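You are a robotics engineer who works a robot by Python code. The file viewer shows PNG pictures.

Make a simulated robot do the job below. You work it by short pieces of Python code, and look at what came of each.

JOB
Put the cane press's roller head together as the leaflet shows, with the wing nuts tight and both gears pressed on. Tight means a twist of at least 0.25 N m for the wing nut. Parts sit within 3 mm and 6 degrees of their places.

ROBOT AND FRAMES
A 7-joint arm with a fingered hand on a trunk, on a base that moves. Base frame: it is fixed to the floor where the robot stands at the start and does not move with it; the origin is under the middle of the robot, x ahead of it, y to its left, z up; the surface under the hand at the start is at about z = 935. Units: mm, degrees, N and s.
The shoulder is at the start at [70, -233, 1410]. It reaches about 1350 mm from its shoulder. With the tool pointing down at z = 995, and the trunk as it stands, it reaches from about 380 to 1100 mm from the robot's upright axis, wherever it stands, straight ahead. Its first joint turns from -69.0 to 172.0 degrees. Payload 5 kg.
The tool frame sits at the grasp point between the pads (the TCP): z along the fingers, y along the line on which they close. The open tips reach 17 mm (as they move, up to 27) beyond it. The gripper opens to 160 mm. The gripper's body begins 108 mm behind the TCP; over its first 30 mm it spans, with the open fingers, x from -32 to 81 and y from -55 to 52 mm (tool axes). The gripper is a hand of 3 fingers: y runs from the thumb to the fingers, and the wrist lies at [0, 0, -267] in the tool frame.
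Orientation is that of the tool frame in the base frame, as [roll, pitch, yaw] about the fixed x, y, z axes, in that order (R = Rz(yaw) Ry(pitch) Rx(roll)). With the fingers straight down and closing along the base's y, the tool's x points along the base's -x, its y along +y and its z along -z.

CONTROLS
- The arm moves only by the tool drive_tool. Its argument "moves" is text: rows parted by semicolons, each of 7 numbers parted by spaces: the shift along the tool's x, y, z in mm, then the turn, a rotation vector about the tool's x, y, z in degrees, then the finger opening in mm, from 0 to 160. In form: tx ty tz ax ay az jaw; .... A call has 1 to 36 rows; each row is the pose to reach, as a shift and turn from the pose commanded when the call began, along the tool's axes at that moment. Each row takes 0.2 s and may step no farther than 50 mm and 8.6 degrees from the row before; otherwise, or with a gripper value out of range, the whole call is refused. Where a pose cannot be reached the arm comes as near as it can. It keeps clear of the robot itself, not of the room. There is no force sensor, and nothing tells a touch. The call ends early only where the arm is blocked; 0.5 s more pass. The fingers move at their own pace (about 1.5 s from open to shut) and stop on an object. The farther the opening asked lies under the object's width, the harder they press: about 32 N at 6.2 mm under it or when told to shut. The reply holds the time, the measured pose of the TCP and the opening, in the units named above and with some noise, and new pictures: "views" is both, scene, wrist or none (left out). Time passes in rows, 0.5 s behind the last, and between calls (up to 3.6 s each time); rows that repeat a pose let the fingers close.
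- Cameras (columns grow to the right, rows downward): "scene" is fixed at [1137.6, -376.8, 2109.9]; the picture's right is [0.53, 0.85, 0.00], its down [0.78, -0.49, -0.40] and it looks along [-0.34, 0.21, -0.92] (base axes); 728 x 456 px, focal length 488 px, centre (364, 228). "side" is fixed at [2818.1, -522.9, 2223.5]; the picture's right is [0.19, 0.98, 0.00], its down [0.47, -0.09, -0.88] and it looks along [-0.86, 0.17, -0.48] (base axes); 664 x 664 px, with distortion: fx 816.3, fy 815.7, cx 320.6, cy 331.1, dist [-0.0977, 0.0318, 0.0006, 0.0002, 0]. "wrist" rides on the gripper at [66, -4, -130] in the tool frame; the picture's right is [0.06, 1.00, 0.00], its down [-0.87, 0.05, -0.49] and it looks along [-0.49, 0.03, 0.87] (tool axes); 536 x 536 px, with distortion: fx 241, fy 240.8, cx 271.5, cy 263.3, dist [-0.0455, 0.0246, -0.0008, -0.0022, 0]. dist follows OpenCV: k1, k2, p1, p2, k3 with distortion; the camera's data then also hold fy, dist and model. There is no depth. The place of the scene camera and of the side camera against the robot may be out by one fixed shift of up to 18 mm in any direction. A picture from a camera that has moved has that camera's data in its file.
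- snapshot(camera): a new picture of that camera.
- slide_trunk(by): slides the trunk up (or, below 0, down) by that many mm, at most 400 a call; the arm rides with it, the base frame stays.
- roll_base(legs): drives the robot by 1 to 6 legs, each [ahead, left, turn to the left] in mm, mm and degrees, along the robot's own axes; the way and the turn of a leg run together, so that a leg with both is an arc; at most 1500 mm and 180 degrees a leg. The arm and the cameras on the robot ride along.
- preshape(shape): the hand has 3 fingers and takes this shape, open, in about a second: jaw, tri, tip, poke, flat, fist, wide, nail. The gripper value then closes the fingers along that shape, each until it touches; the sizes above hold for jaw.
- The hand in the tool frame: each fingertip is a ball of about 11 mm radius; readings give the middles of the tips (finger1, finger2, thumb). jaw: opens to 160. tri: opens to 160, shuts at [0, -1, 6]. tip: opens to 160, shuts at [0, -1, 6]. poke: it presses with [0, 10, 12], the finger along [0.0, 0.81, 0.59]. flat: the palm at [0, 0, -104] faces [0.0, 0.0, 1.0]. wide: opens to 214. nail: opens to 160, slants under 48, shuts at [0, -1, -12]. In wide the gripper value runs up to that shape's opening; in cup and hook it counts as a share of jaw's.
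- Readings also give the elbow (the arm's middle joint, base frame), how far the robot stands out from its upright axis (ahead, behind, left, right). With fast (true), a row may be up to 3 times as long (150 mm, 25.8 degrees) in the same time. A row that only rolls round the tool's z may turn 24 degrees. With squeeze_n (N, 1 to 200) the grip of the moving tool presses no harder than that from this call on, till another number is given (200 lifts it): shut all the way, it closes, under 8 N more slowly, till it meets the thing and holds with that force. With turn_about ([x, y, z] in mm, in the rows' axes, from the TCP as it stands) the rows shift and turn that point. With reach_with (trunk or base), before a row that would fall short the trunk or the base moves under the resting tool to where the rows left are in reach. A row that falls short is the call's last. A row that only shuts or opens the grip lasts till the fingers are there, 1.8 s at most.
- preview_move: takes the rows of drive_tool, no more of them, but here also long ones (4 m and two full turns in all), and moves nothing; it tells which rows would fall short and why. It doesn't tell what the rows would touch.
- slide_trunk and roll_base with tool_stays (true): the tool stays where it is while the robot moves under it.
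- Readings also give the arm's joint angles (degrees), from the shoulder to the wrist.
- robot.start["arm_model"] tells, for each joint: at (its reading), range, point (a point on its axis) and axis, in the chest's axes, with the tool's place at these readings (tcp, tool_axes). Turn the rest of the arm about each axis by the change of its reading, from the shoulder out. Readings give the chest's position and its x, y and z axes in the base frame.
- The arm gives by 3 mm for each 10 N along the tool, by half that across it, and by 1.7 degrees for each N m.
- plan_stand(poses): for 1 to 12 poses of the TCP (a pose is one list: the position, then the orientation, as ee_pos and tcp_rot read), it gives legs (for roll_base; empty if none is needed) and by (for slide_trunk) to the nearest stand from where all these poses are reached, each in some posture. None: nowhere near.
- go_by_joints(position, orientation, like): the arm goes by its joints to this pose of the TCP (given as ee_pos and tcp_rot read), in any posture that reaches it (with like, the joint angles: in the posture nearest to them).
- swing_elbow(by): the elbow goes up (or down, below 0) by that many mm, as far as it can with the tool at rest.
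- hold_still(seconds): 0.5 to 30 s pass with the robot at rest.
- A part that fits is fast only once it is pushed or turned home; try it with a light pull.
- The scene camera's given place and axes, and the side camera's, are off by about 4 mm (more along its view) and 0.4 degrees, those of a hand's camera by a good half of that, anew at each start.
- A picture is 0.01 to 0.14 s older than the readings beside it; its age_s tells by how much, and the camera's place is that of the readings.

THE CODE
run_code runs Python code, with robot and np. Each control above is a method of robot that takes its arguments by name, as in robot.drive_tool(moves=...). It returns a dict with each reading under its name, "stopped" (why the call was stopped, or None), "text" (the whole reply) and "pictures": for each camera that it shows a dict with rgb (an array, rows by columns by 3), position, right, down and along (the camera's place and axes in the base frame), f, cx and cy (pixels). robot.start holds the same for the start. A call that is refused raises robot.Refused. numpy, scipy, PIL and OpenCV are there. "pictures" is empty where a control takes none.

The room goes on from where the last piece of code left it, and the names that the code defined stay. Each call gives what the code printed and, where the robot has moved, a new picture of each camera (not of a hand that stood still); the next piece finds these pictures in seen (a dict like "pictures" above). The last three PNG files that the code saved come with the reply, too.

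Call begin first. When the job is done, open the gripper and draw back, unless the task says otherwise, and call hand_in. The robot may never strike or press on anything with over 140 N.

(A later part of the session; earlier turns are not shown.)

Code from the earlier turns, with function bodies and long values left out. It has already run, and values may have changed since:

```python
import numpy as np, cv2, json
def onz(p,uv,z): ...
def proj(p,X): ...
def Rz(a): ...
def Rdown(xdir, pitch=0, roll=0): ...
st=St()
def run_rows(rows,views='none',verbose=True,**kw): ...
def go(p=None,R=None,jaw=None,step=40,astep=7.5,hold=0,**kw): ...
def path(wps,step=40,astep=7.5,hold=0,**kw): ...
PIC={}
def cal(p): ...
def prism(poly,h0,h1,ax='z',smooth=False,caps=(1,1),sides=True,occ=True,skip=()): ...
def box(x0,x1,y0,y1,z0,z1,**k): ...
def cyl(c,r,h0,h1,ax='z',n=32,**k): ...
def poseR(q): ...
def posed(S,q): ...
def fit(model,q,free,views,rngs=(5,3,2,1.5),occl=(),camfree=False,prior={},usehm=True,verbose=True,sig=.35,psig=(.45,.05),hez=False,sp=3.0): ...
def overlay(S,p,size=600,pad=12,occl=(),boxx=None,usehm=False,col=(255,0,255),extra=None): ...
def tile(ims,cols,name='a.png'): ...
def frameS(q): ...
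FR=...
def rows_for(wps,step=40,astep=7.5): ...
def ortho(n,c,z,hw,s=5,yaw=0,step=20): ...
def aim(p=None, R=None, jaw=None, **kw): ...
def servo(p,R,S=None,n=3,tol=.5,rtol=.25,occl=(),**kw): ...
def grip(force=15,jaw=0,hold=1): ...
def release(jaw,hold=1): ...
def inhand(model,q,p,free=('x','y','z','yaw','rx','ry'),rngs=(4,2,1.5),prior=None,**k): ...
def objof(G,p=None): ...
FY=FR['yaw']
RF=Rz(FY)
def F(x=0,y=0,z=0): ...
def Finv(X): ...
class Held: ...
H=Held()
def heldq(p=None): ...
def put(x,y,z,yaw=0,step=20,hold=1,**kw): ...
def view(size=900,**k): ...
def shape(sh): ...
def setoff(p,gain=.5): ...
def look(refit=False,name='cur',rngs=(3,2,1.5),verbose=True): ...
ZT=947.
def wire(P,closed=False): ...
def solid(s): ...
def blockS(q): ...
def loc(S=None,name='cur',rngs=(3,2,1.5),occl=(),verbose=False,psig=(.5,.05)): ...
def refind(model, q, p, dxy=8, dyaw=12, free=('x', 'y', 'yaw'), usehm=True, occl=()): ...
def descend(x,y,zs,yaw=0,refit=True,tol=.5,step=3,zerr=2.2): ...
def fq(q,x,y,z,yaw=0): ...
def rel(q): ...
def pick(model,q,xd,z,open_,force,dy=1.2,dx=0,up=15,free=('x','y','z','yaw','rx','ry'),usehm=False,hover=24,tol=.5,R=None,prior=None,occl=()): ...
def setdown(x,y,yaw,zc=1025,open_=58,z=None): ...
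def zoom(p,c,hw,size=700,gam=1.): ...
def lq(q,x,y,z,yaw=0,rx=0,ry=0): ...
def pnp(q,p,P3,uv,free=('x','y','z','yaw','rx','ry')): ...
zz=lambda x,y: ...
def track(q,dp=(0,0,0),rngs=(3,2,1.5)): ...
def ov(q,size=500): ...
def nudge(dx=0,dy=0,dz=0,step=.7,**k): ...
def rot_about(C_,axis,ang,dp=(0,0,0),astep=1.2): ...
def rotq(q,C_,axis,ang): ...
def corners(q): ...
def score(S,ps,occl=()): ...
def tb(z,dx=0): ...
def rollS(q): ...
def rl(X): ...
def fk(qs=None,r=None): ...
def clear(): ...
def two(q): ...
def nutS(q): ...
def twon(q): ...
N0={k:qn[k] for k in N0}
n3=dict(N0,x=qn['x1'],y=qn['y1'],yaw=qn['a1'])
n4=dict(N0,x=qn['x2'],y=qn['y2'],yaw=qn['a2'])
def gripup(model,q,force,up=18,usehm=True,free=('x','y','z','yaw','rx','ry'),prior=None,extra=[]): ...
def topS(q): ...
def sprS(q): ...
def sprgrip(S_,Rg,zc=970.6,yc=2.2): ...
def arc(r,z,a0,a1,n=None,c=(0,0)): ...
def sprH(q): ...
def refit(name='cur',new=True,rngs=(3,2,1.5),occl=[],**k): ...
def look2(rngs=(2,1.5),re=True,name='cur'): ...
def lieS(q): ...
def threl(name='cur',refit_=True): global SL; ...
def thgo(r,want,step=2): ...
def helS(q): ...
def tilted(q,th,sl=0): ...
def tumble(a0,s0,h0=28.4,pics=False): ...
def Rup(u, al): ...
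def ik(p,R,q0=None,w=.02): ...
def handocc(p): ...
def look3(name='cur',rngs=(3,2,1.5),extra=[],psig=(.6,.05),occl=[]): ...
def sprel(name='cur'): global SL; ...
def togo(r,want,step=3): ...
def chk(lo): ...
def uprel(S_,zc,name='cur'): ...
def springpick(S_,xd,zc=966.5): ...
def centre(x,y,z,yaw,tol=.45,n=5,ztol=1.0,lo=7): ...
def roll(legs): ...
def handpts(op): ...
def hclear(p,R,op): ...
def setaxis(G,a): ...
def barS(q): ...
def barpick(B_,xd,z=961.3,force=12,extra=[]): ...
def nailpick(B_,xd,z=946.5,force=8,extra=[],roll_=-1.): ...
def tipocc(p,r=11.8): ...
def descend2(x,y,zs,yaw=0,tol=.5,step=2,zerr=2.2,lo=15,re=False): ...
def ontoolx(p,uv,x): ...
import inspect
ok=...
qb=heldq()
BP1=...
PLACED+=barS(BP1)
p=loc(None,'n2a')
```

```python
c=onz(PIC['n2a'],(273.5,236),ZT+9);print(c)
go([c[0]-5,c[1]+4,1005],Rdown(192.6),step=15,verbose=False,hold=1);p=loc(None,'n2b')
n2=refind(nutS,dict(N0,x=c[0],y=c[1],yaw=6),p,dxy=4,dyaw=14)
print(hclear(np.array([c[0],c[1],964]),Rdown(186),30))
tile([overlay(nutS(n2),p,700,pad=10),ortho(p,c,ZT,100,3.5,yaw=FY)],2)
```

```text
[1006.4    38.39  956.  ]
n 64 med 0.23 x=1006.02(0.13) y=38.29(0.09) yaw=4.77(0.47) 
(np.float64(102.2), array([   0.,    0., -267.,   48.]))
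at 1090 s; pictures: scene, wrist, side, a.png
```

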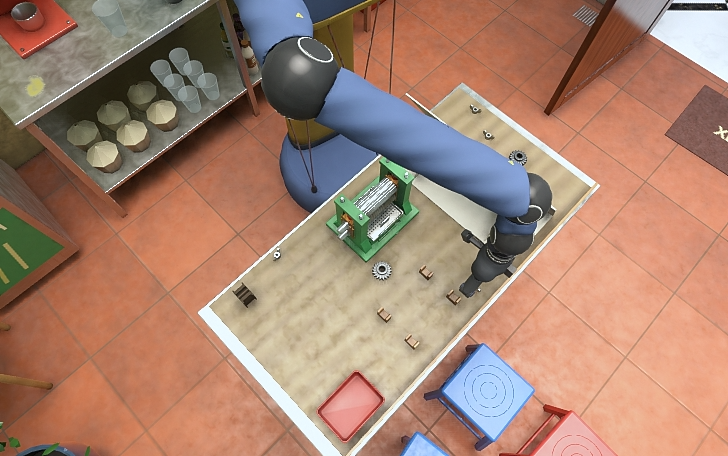

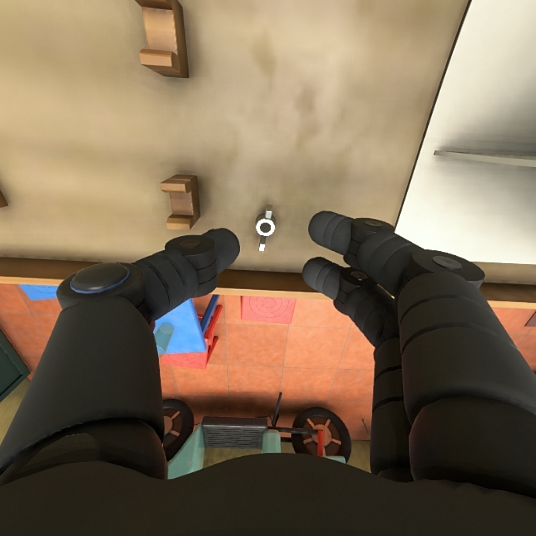

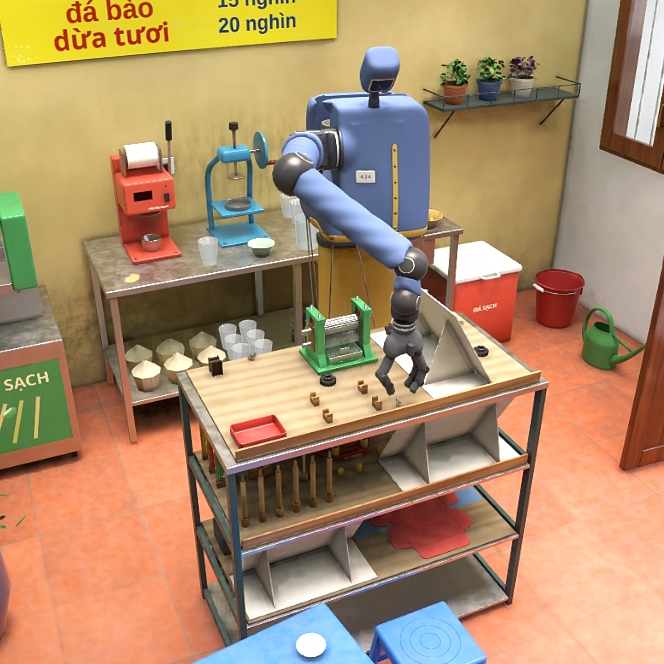

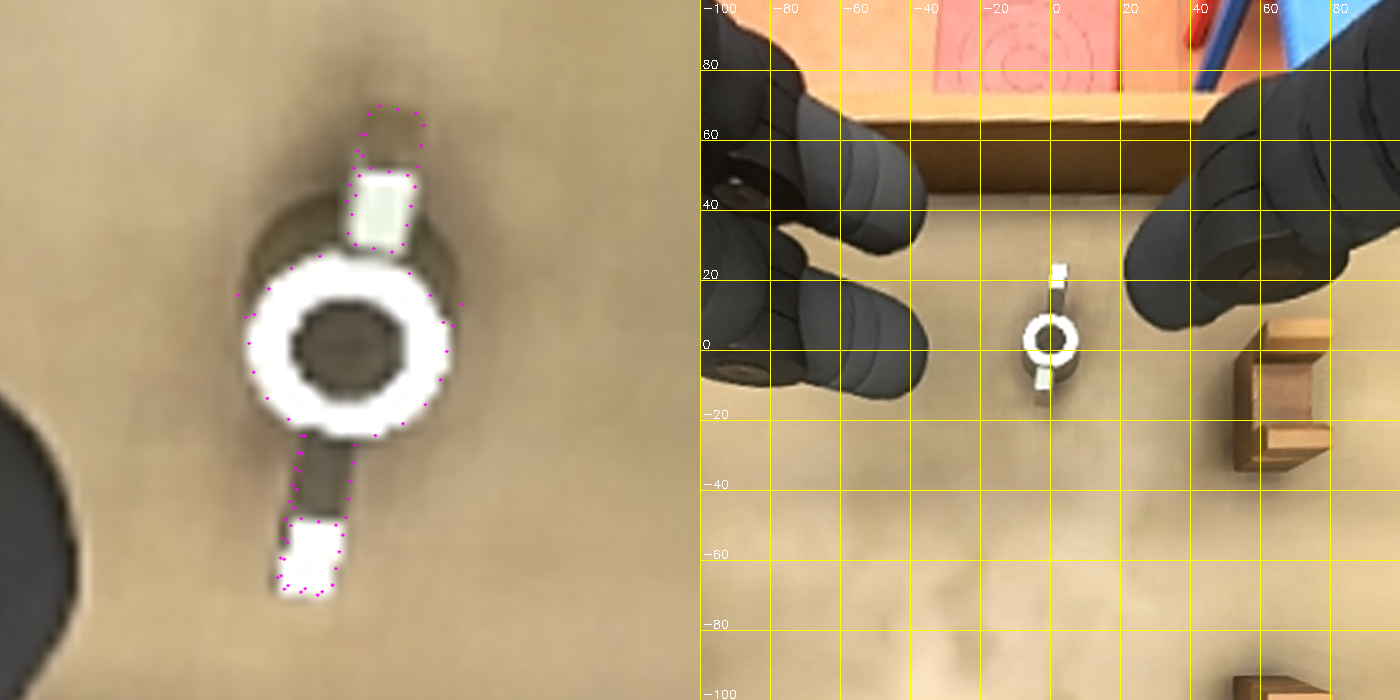

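```python
c=np.array([n2['x'],n2['y'],ZT+8])
go([c[0]-20,c[1]-10,1030],Rdown(192.6),step=20,verbose=False)
R1=Rdown(275,-22);print(R1[:,2],R1[:,0])
p1=np.array([c[0],c[1]-30,1015]);print(hclear(p1,R1,60),p1+R1@[66,-4,-130])
go(p1+[0,0,15],R1,jaw=60,step=20,astep=7,verbose=False);go(p1,step=10,verbose=False,hold=1);p=loc(None,'n2c');clear()
tile([overlay(nutS(n2),p,700,pad=10),zoom(p,proj(p,c[None])[0],40)],2)
```

```text
[-0.03  0.37 -0.93] [ 0.08 -0.92 -0.37]
(np.float64(189.4), array([ -38.,    0., -140.,   14.])) [1019.58 -100.84 1110.81]
axis-to-leaflet (upper,fore,w1,w2) [431, 300, 282, 257] q [102.8, 28.1, -126.2, 73.2, -46.5, 34.5, -41.3] elbow [630.3, -292.2, 1515.3]
at 1095 s; pictures: scene, wrist, side, a.png
```

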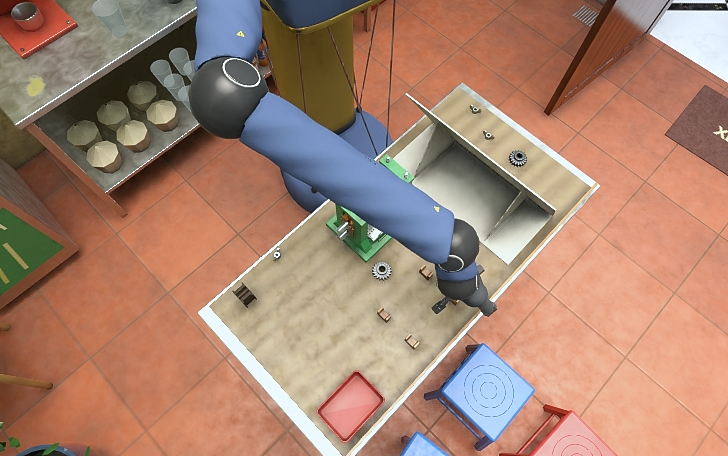

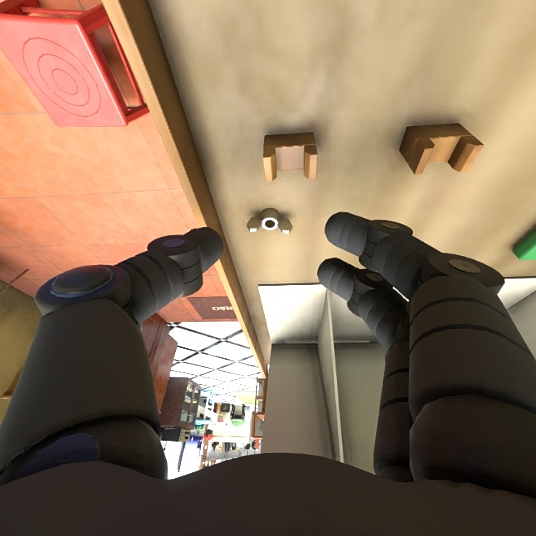

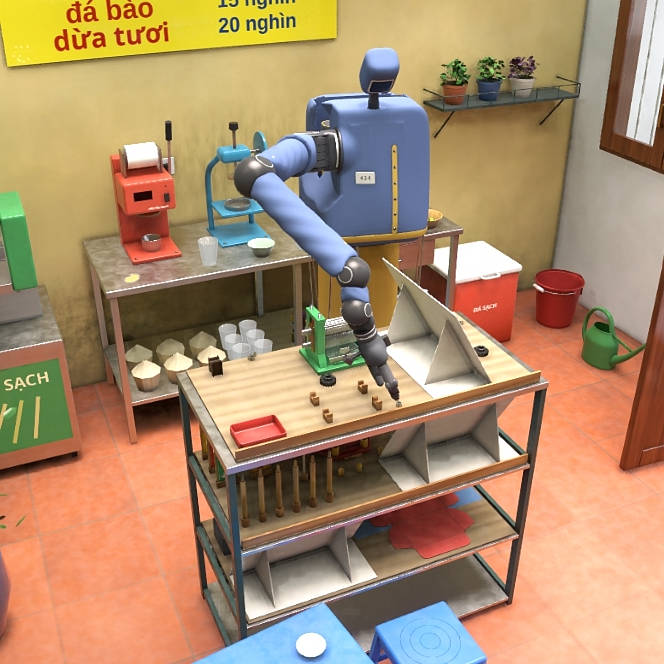

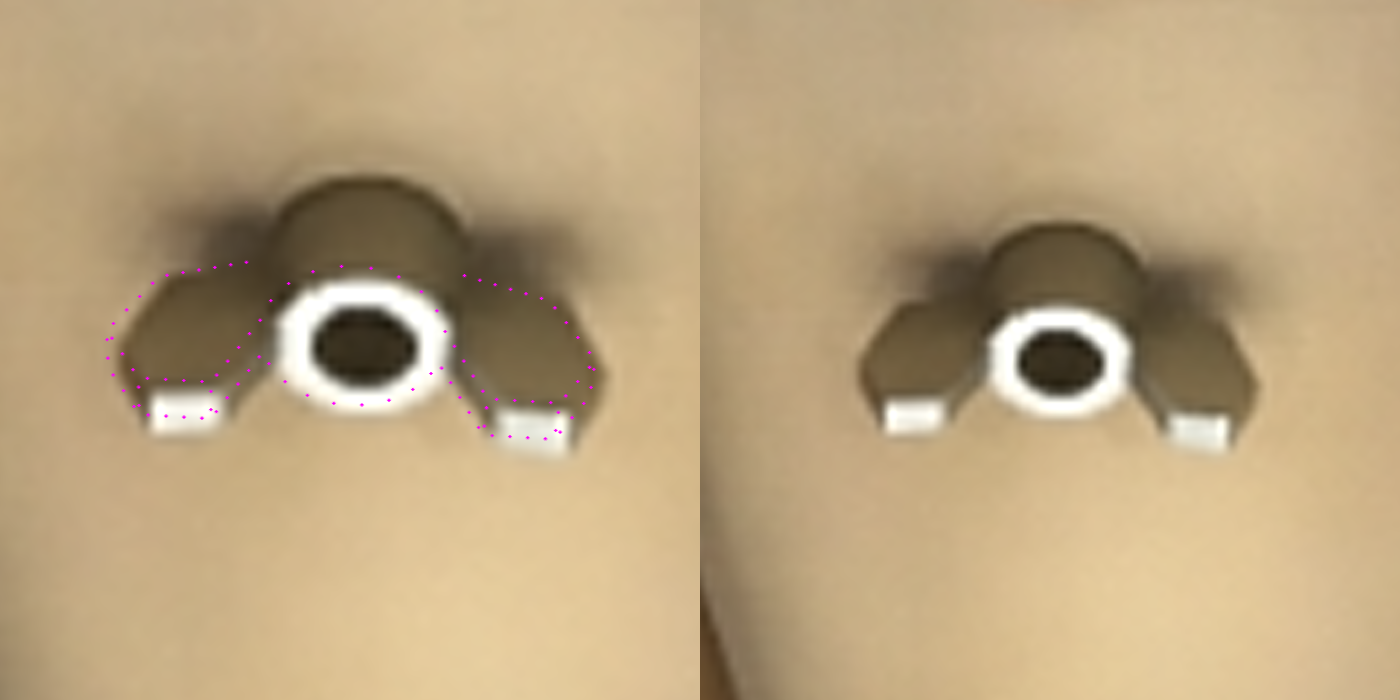

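```python
q=dict(n2,bot=1,rb=8.2,rt=7.2,hb=10,x=n2['x']+.5,y=n2['y']+.5)
fr=['x','y','yaw','rb','rt','hb','rh','w4','z4','w3','z3','w2','hw','w1','t','z0']
q=fit(nutS,q,fr,['n2a','n2b','n2c'],rngs=(3,2,1.5,1.2),camfree=True,usehm=False,sp=.7,psig=(.8,.1),prior=dict({k:1.5 for k in fr},yaw=5,x=3,y=3))
print(fit.cp)
tile([overlay(nutS(q),v,600,pad=6) for v in fit.views],3)
```

```text
n 509 med 0.26 x=1005.72(0.53) y=38.50(0.54) yaw=4.85(0.20) rb=5.41(0.34) rt=7.33(0.09) hb=8.88(0.51) rh=4.10(1.50) w4=15.89(0.33) z4=4.02(0.66) w3=19.12(0.12) z3=12.03(0.52) w2=16.24(0.11) hw=17.47(0.45) w1=10.21(0.12) t=3.85(0.09) z0=2.13(1.31) 
[[-0.36  0.24 -0.4   0.    0.03  0.02]
 [-0.18  0.2  -0.2   0.    0.01  0.01]
 [ 0.6  -0.42  0.11 -0.01 -0.01 -0.04]]
at 1095 s; pictures: a.png
```

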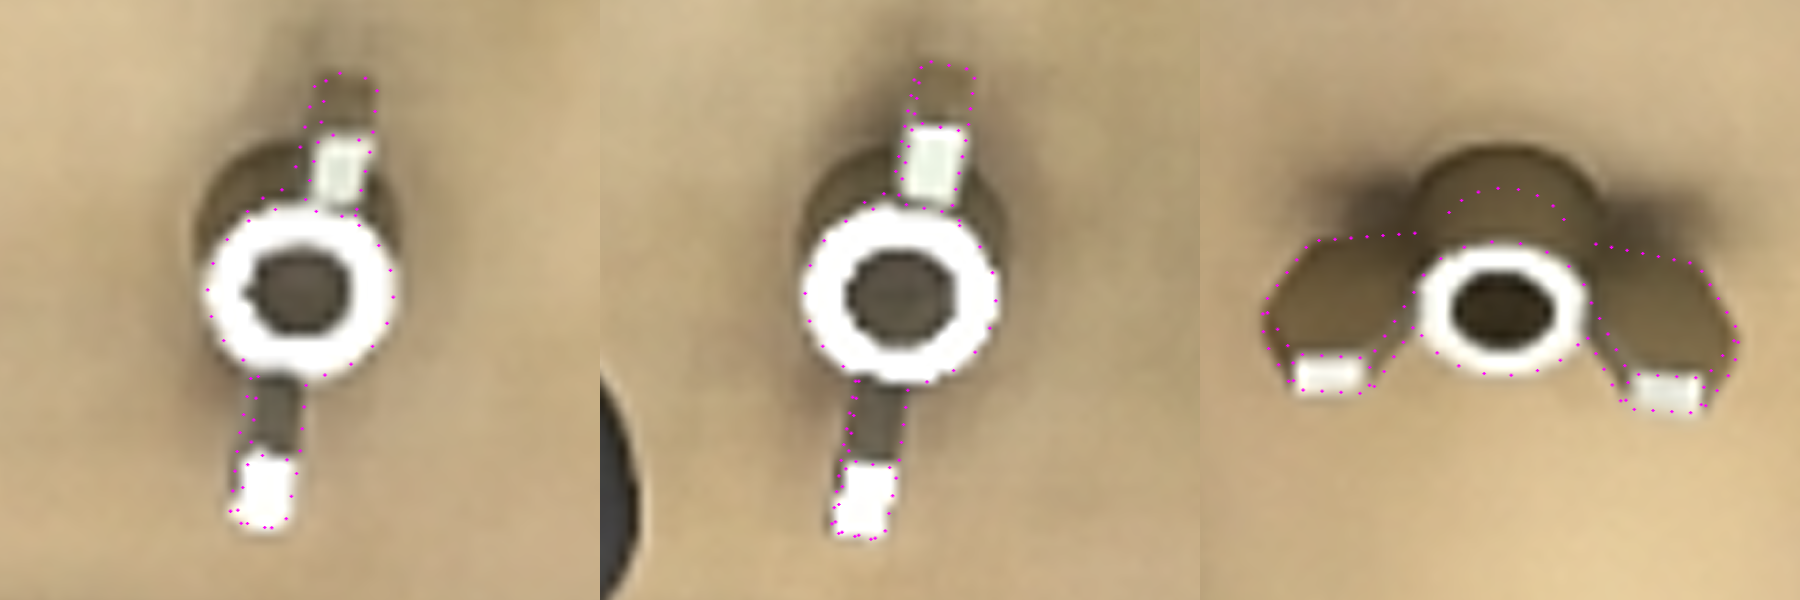

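```python
def nutS(q):
    b=cyl((0,0),q['rt'],0,q['hb'],n=24,caps=(q.get('bot',1),1));b['V'][:24,:2]*=q['rb']/q['rt']
    a=np.arange(20)*np.pi/10
    S=[b,dict(wire(np.c_[q['rh']*np.cos(a),q['rh']*np.sin(a),np.full(20,q['hb']+.01)],True),n=99)]
    for s_ in(-1,1):
        poly=[(s_*x,z) for x,z in[(q['rt']-.5,q['z0']),(q['w4'],q['z4']),(q['w3'],q['z3']),(q['w2'],q['hw']),(q['w1'],q['hw']),(q['rt']-.5,q['z1'])]]
        S.append(prism(poly,-q['t']/2,q['t']/2,'y',skip=[(0,5),(1,5),(2,0),(2,5)]))
    return posed(S,q)
q=dict(q,rb=8.6,z1=9.5,hb=9.5)
q=fit(nutS,q,fr+['z'],['n2a','n2b','n2c'],rngs=(2,1.5,1.2,1.2),camfree=True,usehm=False,sp=.7,psig=(.8,.1),prior=dict({k:1.5 for k in fr},yaw=5,x=3,y=3,z=1))
print(fit.cp)
tile([overlay(nutS(q),v,600,pad=6) for v in fit.views],3)
```

```text
n 616 med 0.27 x=1005.40(0.55) y=38.11(0.57) yaw=4.87(0.20) rb=8.72(0.14) rt=7.24(0.08) hb=10.13(0.36) rh=4.11(0.08) w4=15.76(0.35) z4=5.22(0.58) w3=19.00(0.14) z3=13.18(0.42) w2=16.13(0.13) hw=18.62(0.35) w1=10.12(0.12) t=3.83(0.09) z0=2.54(1.31) z=947.14(0.81) 
[[-0.19  0.05 -0.34  0.    0.02  0.01]
 [-0.07 -0.04 -0.13 -0.   -0.    0.  ]
 [ 0.27  0.02  0.38  0.02  0.   -0.02]]
at 1095 s; pictures: a.png
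```

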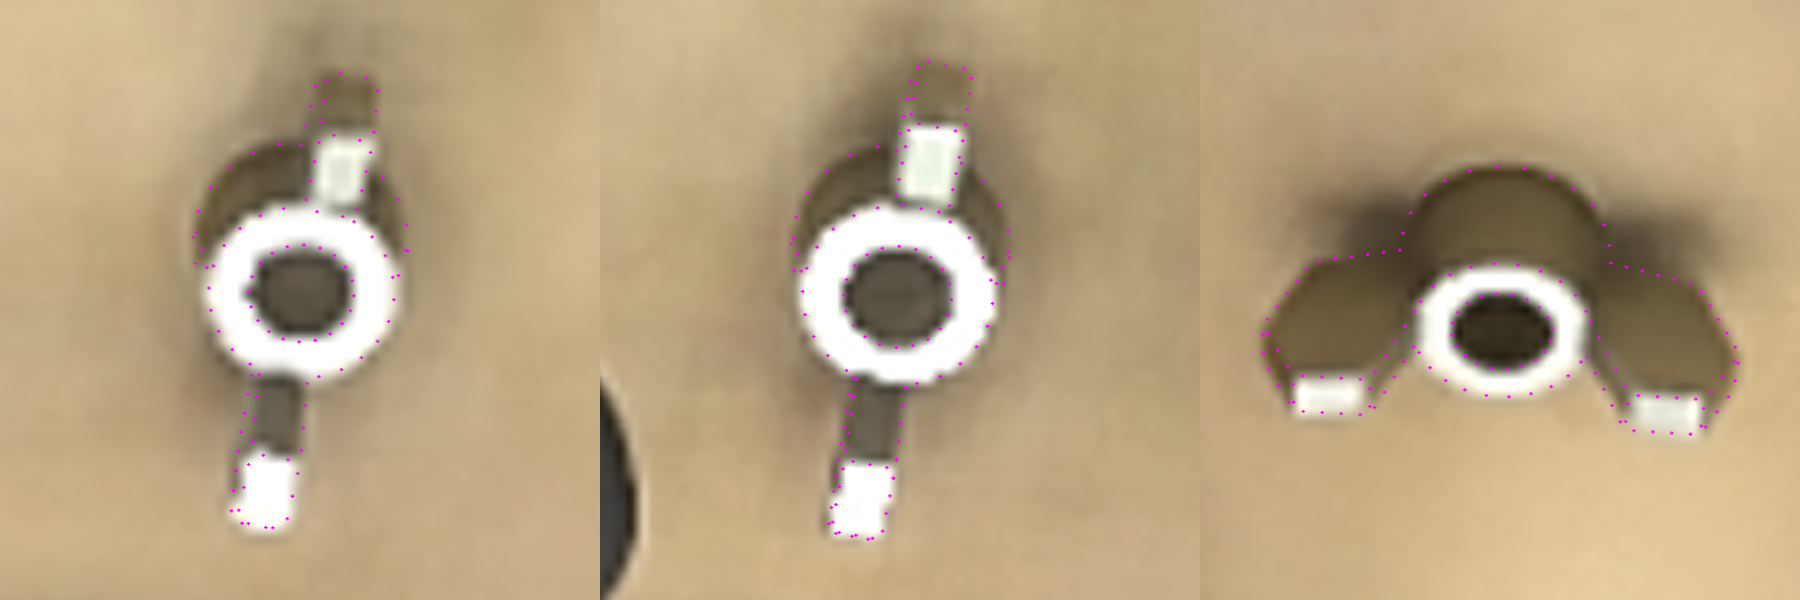

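```python
N0={k:q[k] for k in ('rt','rb','hb','rh','z0','w4','z4','w3','z3','w2','hw','w1','z1','t')};N0.update(z=ZT,bot=1)
n2=dict(N0,x=q['x'],y=q['y'],yaw=q['yaw'])
def cradS(q):
    S=[box(-q['L'],q['L'],-q['W'],q['W'],0,q['h0'],caps=(1,0),sides=True)]
    for s_ in(-1,1):
        x0,x1=sorted([s_*q['L'],s_*(q['L']-q['tw'])]);S.append(box(x0,x1,-q['W'],q['W'],q['h0'],q['h'],caps=(0,1)))
    return posed(S,q)
cc=np.array([n2['x'],n2['y'],0])+RF@np.array([-17,-60,0])
cr=dict(x=cc[0],y=cc[1],z=ZT,yaw=FY,L=17,W=8,h0=18,h=28,tw=6)
cr=fit(cradS,cr,['x','y','yaw','L','W','h','tw'],['n2a','n2b','n2c'],rngs=(5,3,2,1.5),usehm=False,sp=1.5,prior=dict(yaw=3,L=3,W=3,h=5,tw=2))
print(RF.T@np.array([cr['x']-n2['x'],cr['y']-n2['y'],0]))
tile([overlay(cradS(cr),v,600,pad=10) for v in fit.views],3)
```

```text
n 392 med 0.33 x=1000.89(0.05) y=-24.46(0.06) yaw=12.34(0.27) L=15.36(0.05) W=8.00(0.06) h=30.16(0.20) tw=4.28(0.08) 
[-18.1  -60.06   0.  ]
at 1095 s; pictures: a.png
```

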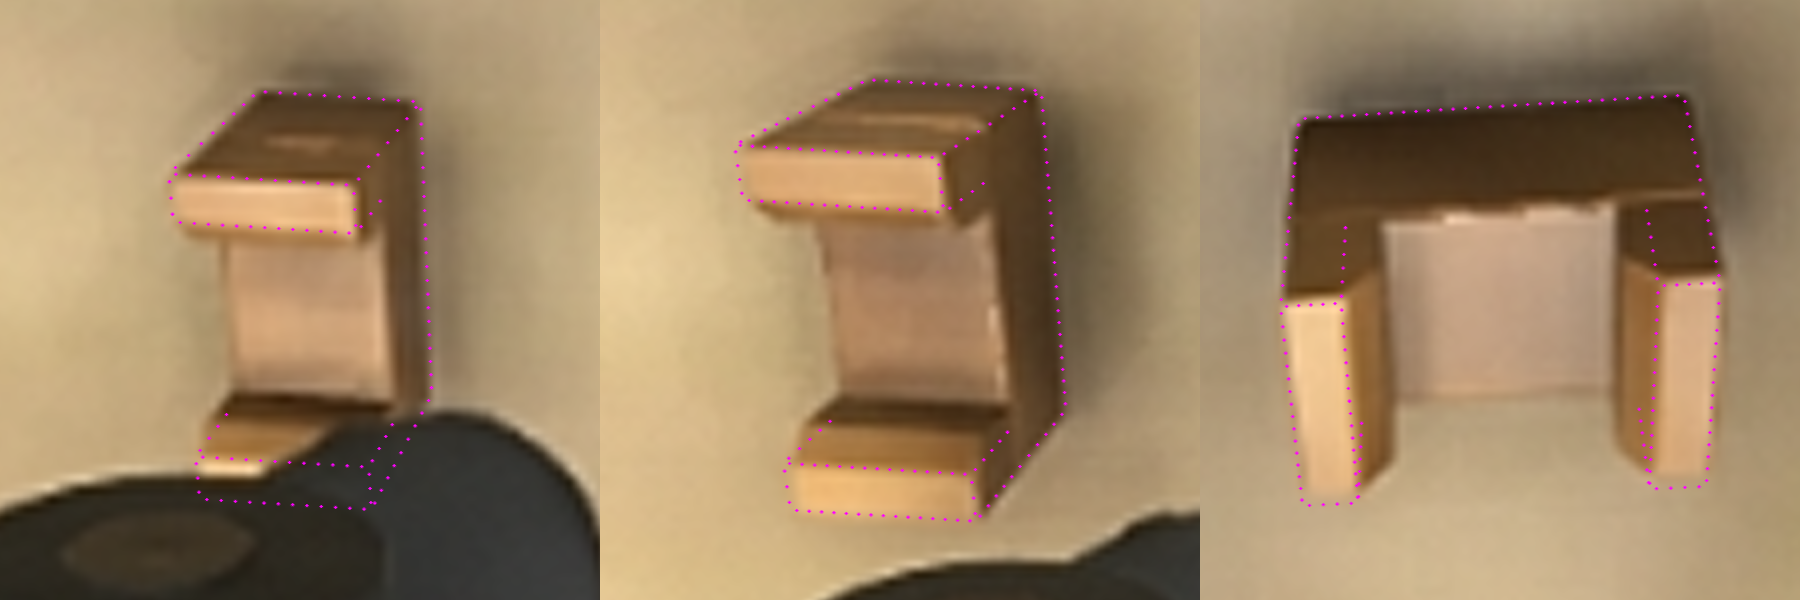

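```python
Rg=Rdown(180+FY+18,0,-2.5);pg=np.array([n2['x'],n2['y'],ZT+17])+Rg[:,1]*1.0
LM=nutS(n2)+cradS(cr)
go(st.p+[0,0,20],step=20,verbose=False)
go(pg+[0,0,60],Rg,jaw=24,step=20,astep=7,verbose=False)
servo(pg+[0,0,30],Rg,LM,n=2,step=10)
a=overlay(LM,'cur',600,usehm=True,pad=25)
servo(pg+[0,0,12],Rg,LM,n=2,step=5);print(st.last['fingertips'])
tile([a,overlay(LM,'cur',600,usehm=True,pad=25)],2)
```

```text
err [ 0.33 -0.3  -0.27  0.31  0.01 -0.03]
 err [ 0.34  0.07  0.44 -0.07  0.04 -0.08]
 err [-0.89 -0.53 -0.95 -0.09  0.03 -0.08]
 err [ 0.65 -0.1   0.09  0.04  0.11 -0.11]
[[14.1, 23.0, 5.8], [-15.2, 23.1, 5.7], [0.2, -24.7, 4.7]]
at 1102 s; pictures: scene, wrist, side, a.png
```

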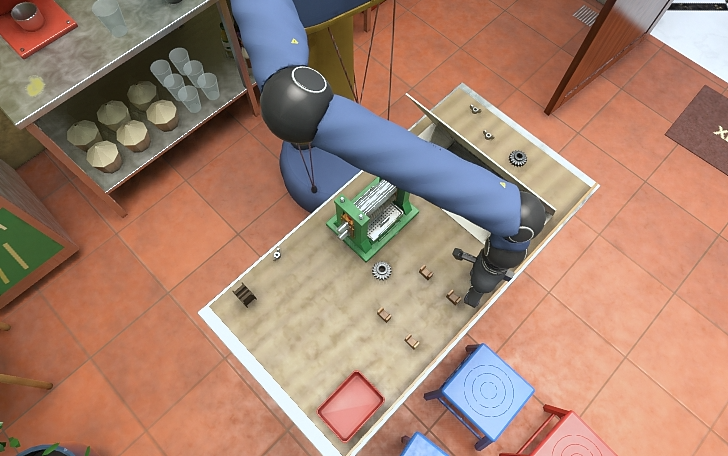

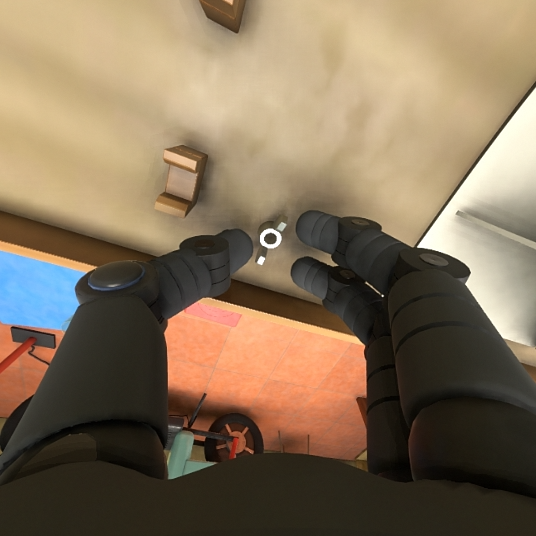

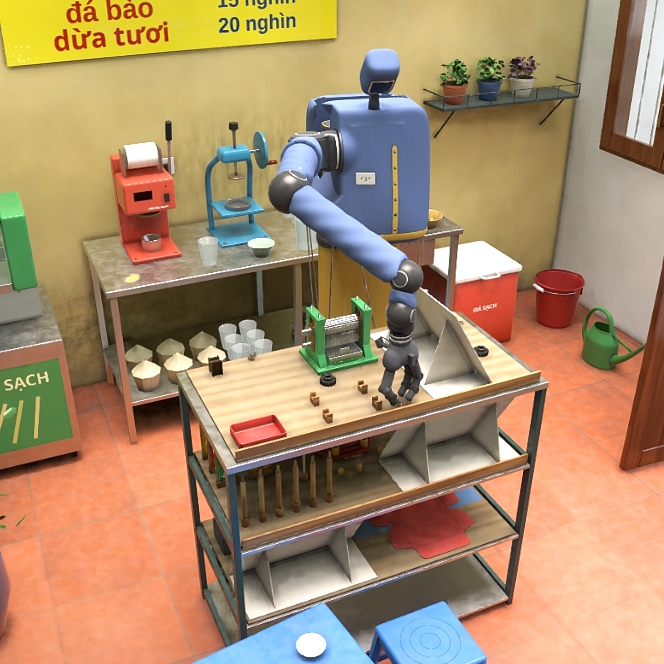

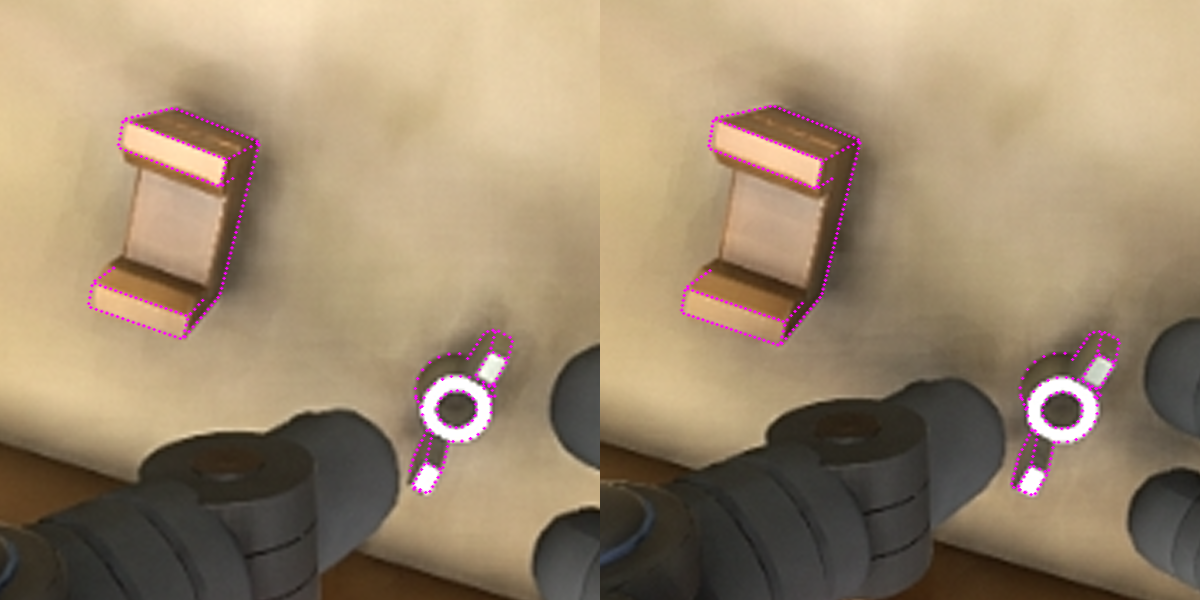

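```python
servo(pg+[0,0,5],Rg,LM,n=1,step=3)
servo(pg+[0,0,1],Rg,LM,n=2,step=2)
a=zoom('cur',(272,245),60,600)
grip(5)
p=loc(cradS(cr));q=refind(nutS,dict(n2,yaw=FY+16),p,dxy=4,dyaw=10,usehm=False,occl=tipocc(p))
pt,Rt=p['tool'];print('nut in tool',Rt.T@(np.array([q['x'],q['y'],ZT])-pt),'tips above table',(p['tips']@Rt.T+pt)[:,2]-ZT)
tile([a,zoom('cur',(272,245),60,600),overlay(nutS(q),'cur',600,pad=15)],3)
```

```text
err [ 0.09  0.88 -0.09  0.04  0.12 -0.1 ]
 err [-0.22 -0.72  0.34  0.01  0.13 -0.08]
 err [-0.45  0.36 -0.07 -0.07  0.14 -0.04]
grip: open 3.5 tips [ 14.8  13.4   7.2 -14.6  14.1   6.4  -0.2 -12.9   4.6] pos err [-0.5  -0.7  -1.06]
n 92 med 0.26 x=1001.50(0.08) y=40.75(0.07) yaw=32.87(0.37) 
nut in tool [ 1.98  2.31 18.19] tips above table [11.49 12.27 12.91]
at 1106 s; pictures: scene, wrist, side, a.png
```

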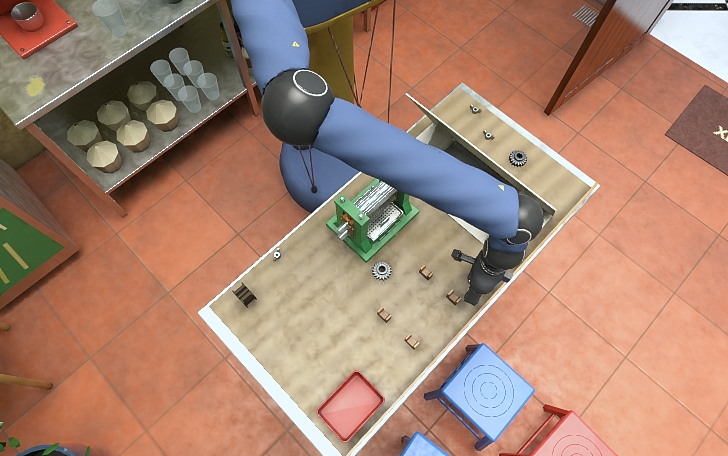

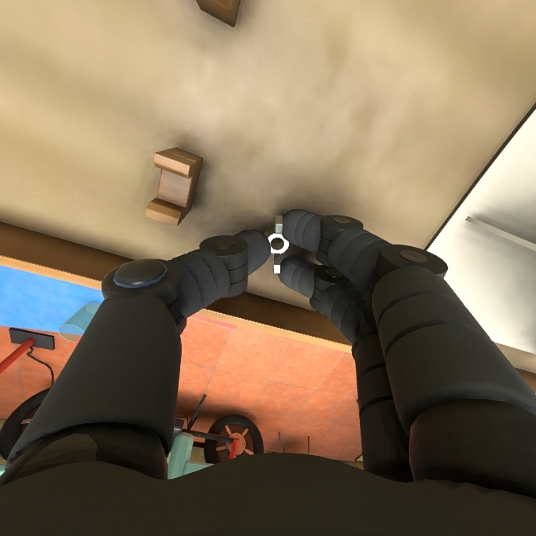

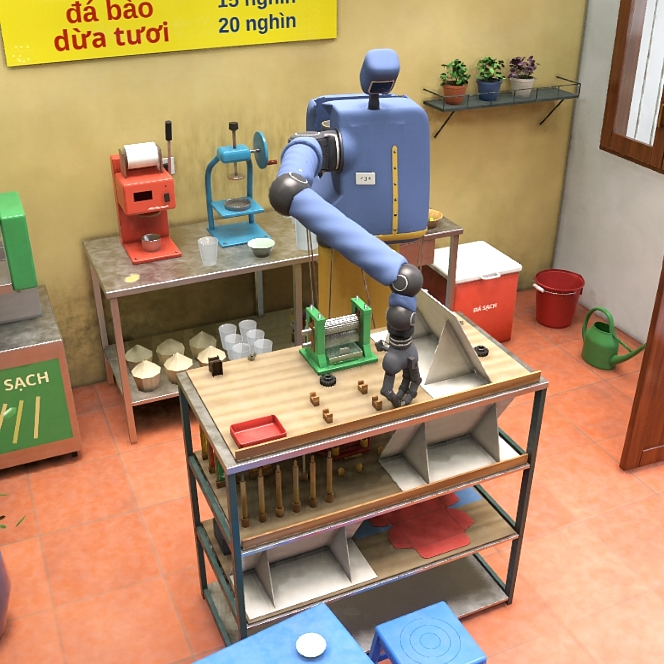

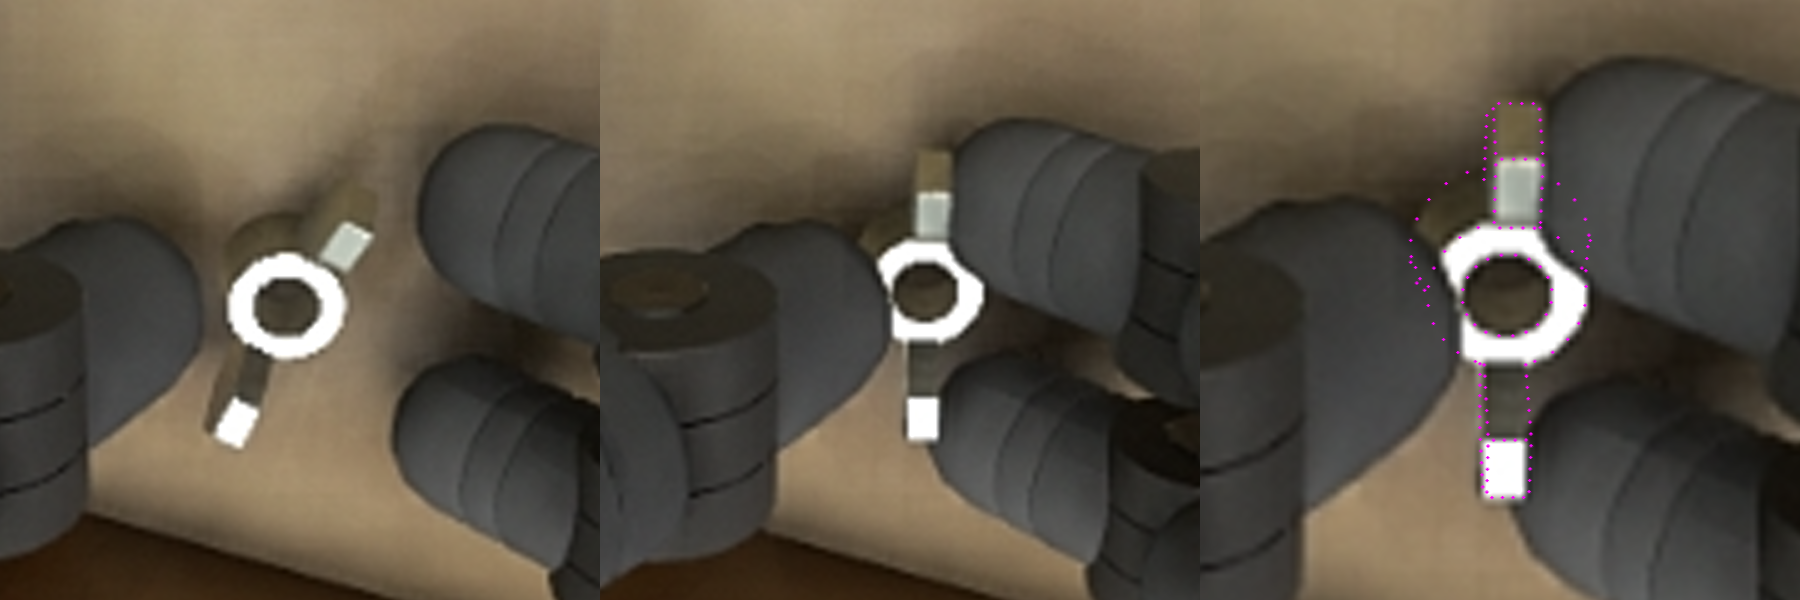

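```python
release(16,hold=2)
p=loc(cradS(cr));n2=refind(nutS,q,p,dxy=2,dyaw=4,usehm=False,occl=tipocc(p));LM=nutS(n2)+cradS(cr)
Rg=Rdown(180+n2['yaw'],0,-3.5);pg=np.array([n2['x'],n2['y'],ZT+17])-Rg[:,1]*1.8
servo(pg+[0,0,1.5],Rg,LM,n=2,step=2,occl=tipocc(p))
aim(pg+[0,0,-3],Rg,step=1,hold=1,verbose=False);p=loc(LM,occl=tipocc(p));pt,Rt=p['tool'];print('pressed: tcp',pt,'tips above table',(p['tips']@Rt.T+pt)[:,2]-ZT)
grip(5);p=loc(cradS(cr));pt,Rt=p['tool'];print('tips above table',(p['tips']@Rt.T+pt)[:,2]-ZT);z0=pt[2]
a=zoom('cur',(272,245),45,600)
go(st.p+[0,0,9],step=1.5,verbose=False,hold=1);p=loc(cradS(cr))
H.model=nutS;H.dims=n2;H.usehm=False;H.free=('x','y','z','yaw','rx','ry');H.prior=dict(x=2,y=2,z=1.5,yaw=3,rx=5,ry=3)
q,H.G=inhand(nutS,dict(n2,z=ZT+p['tool'][0][2]-z0),p,H.free,(3,2,1.5),prior=H.prior,usehm=False,sp=.7,occl=tipocc(p))
print(H.G,st.last['opening'],p['tips'])
tile([a,zoom('cur',(272,245),45,600),overlay(nutS(q),'cur',600,pad=15)],3)
```

```text
release: open 14.2
n 116 med 0.24 x=1001.21(0.07) y=41.08(0.06) yaw=31.83(0.33) 
 err [ 0.01  0.27 -0.5  -0.1  -0.19  0.29]
 err [ 0.08 -0.08  0.64 -0.08 -0.24  0.34]
pressed: tcp [1002.5    39.99  963.53] tips above table [ 9.9  11.34 10.58]
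grip: open 4.1 tips [ 14.8  10.8   5.8 -14.2  11.6   6.3  -0.5 -14.9   5.5] pos err [0.07 0.41 1.21]
tips above table [11.67 11.27 10.62]
n 21 med 0.32 x=1001.42(0.92) y=41.84(0.72) z=952.83(1.40) yaw=31.49(2.39) rx=5.16(2.62) ry=0.27(2.93) 
(array([ 0.63,  2.49, 16.86]), array([[-1.  , -0.  , -0.01],
       [-0.  ,  1.  , -0.03],
       [ 0.01, -0.03, -1.  ]])) 0.7 [[ 15.1   6.6   5.9]
 [-14.8   9.7   5.2]
 [ -0.2 -11.1   4.2]]
at 1114 s; pictures: scene, wrist, side, a.png
```

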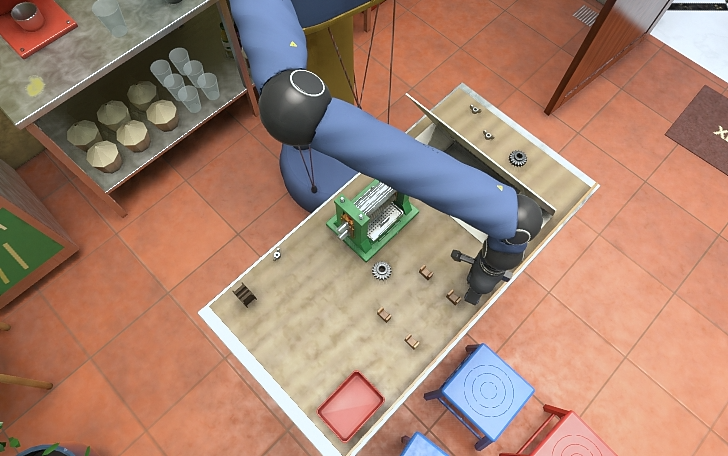

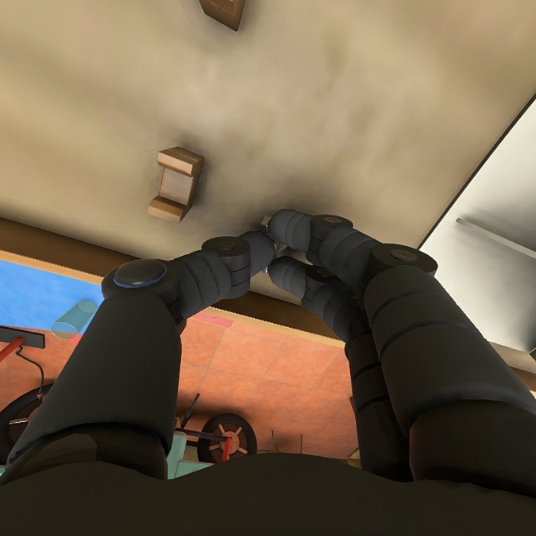

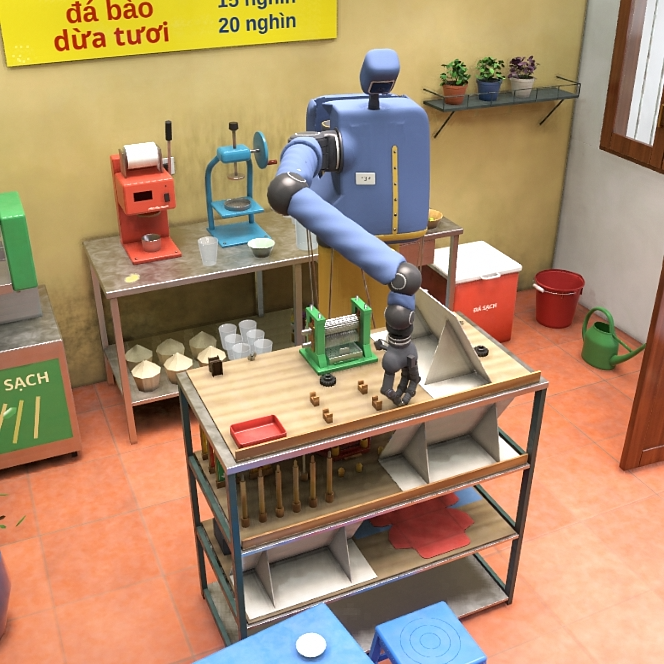

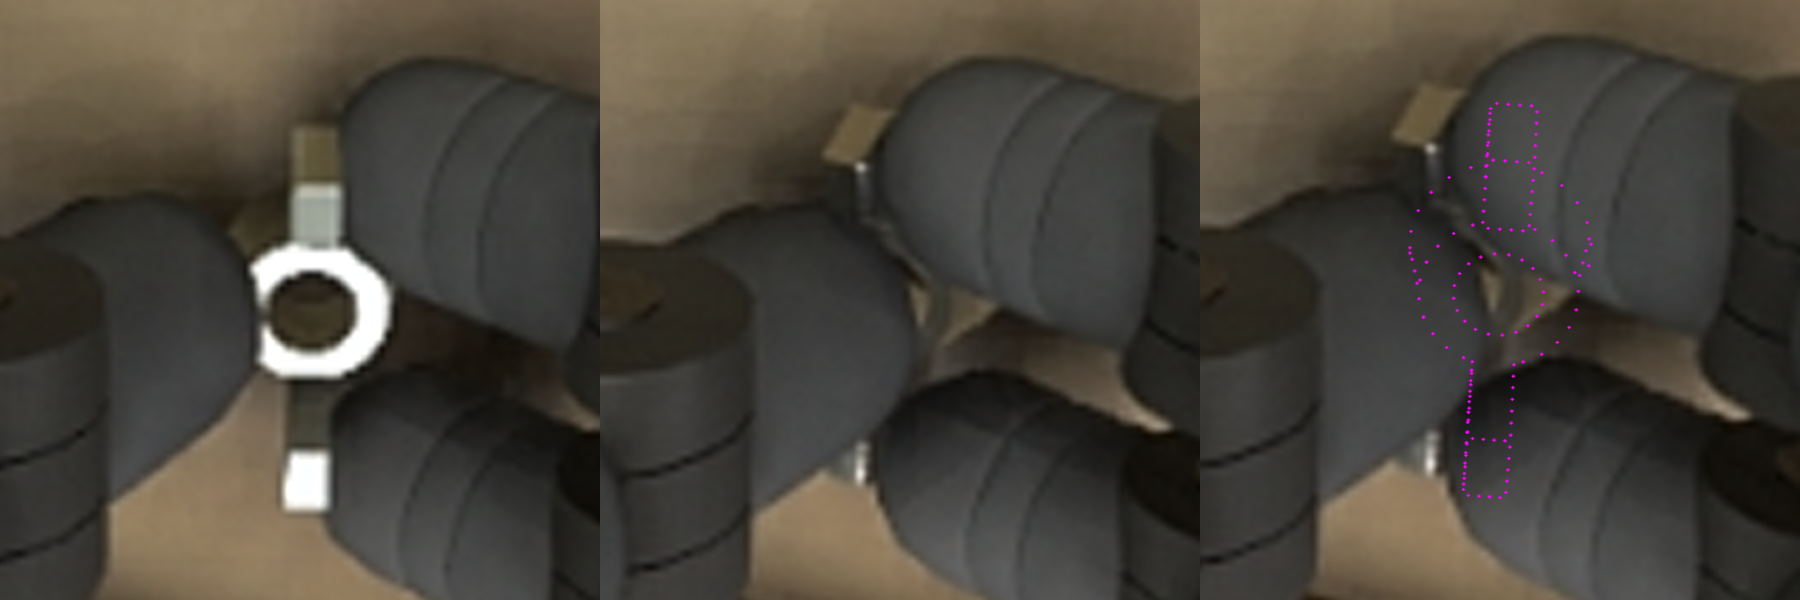

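```python
H.model=None
ty=st.R[:,1].copy();ty[2]=0
go(st.p+ty*2,step=2,verbose=False)
path([(st.p+ty*2.5,st.R,6),(st.p+ty*5,st.R,12)],step=5,hold=1,verbose=False);p=loc(cradS(cr));print(st.last['opening'])
tile([zoom('cur',(272,245),45,600)],1)
```

```text
13.3
at 1116 s; pictures: scene, wrist, side, a.png
```

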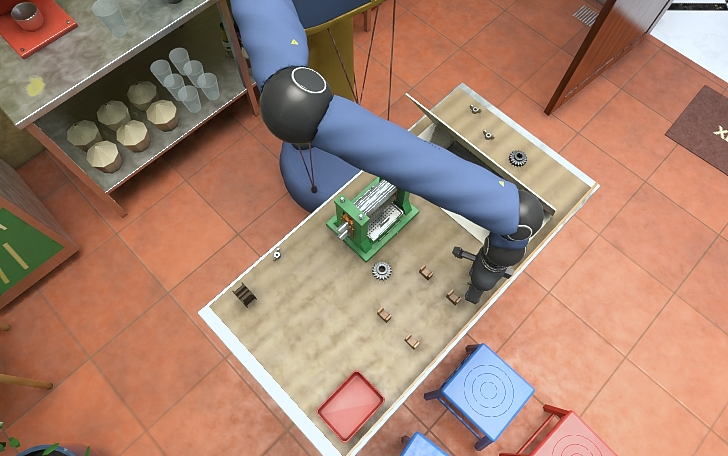

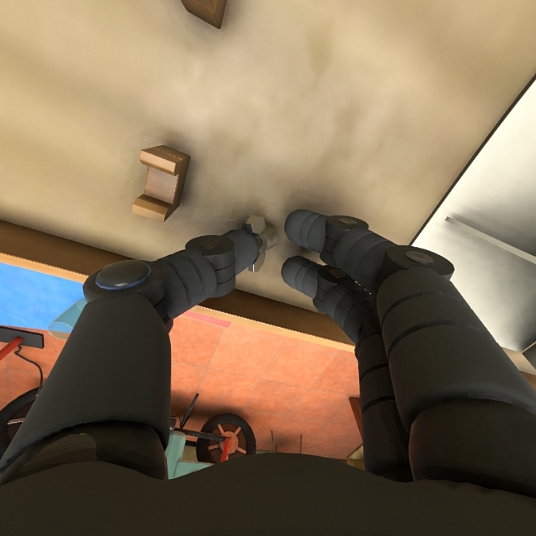

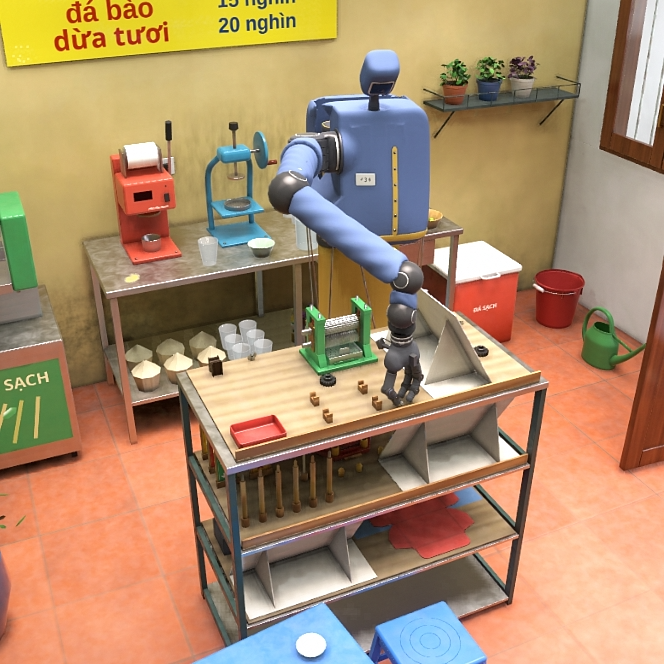

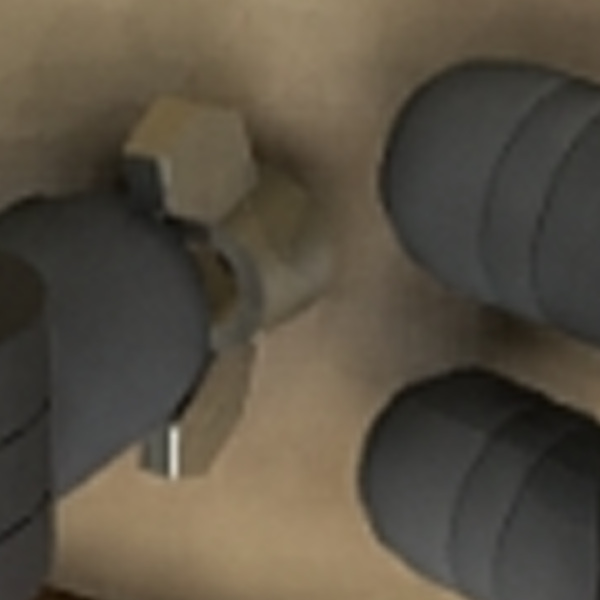

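```python
p=PIC['cur'];best=None
for rx in (35,45,55,65):
    q0=dict(n2,rx=rx,ry=0,z=ZT+8.6*np.sin(np.radians(rx)))
    yv=Rz(n2['yaw'])[:,1];q0['x']+=yv[0]*0;q0['y']+=yv[1]*0
    q=refind(nutS,q0,p,dxy=7,dyaw=4,free=('x','y','yaw'),usehm=False,occl=tipocc(p))
    q=fit(nutS,q,['x','y','z','yaw','rx','ry'],[p],rngs=(2,1.5,1.2),usehm=False,sp=.7,occl=tipocc(p),prior=dict(z=1,rx=8,ry=2))
    if rx==45: qa=q
    if rx==55: qb_=q
pt,Rt=p['tool'];T=p['tips']@Rt.T+pt;print('tips z',T[:,2]-ZT)
for q in (qa,qb_): print('tips in nut frame',(T-[q['x'],q['y'],q['z']])@poseR(q))
tile([overlay(nutS(qa),'cur',700,pad=15,occl=tipocc(p)),overlay(nutS(qb_),'cur',700,pad=15,occl=tipocc(p))],2)
```

```text
n 80 med 0.30 x=1000.43(0.16) y=42.68(0.13) yaw=34.15(0.52) 
n 216 med 0.23 x=1000.28(0.35) y=41.95(0.29) z=952.37(0.68) yaw=34.61(0.26) rx=32.18(0.66) ry=1.81(0.78) 
n 69 med 0.29 x=999.97(0.16) y=42.24(0.19) yaw=37.28(0.93) 
n 174 med 0.30 x=1000.20(0.41) y=41.03(0.31) z=952.89(0.74) yaw=39.85(0.38) rx=35.81(0.95) ry=-0.27(0.93) 
n 36 med 0.40 x=1007.82(0.21) y=40.21(0.19) yaw=35.34(0.77) 
n 92 med 0.36 x=1007.86(0.39) y=39.72(0.33) z=954.46(0.84) yaw=34.54(0.45) rx=51.93(1.81) ry=-2.05(1.35) 
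n 32 med 0.35 x=1008.61(0.26) y=38.93(0.19) yaw=26.55(0.97) 
n 77 med 0.30 x=1008.73(0.47) y=37.94(0.39) z=954.53(0.94) yaw=26.06(0.73) rx=53.46(2.47) ry=0.85(1.27) 
tips z [17.5  18.46 17.35]
tips in nut frame [[-9.41 25.47 -4.01]
 [20.38 22.47 -0.83]
 [ 0.45 -5.85 18.35]]
tips in nut frame [[-16.75  25.31 -15.04]
 [ 13.32  24.28 -13.92]
 [ -3.38   1.75  14.01]]
at 1116 s; pictures: a.png
```

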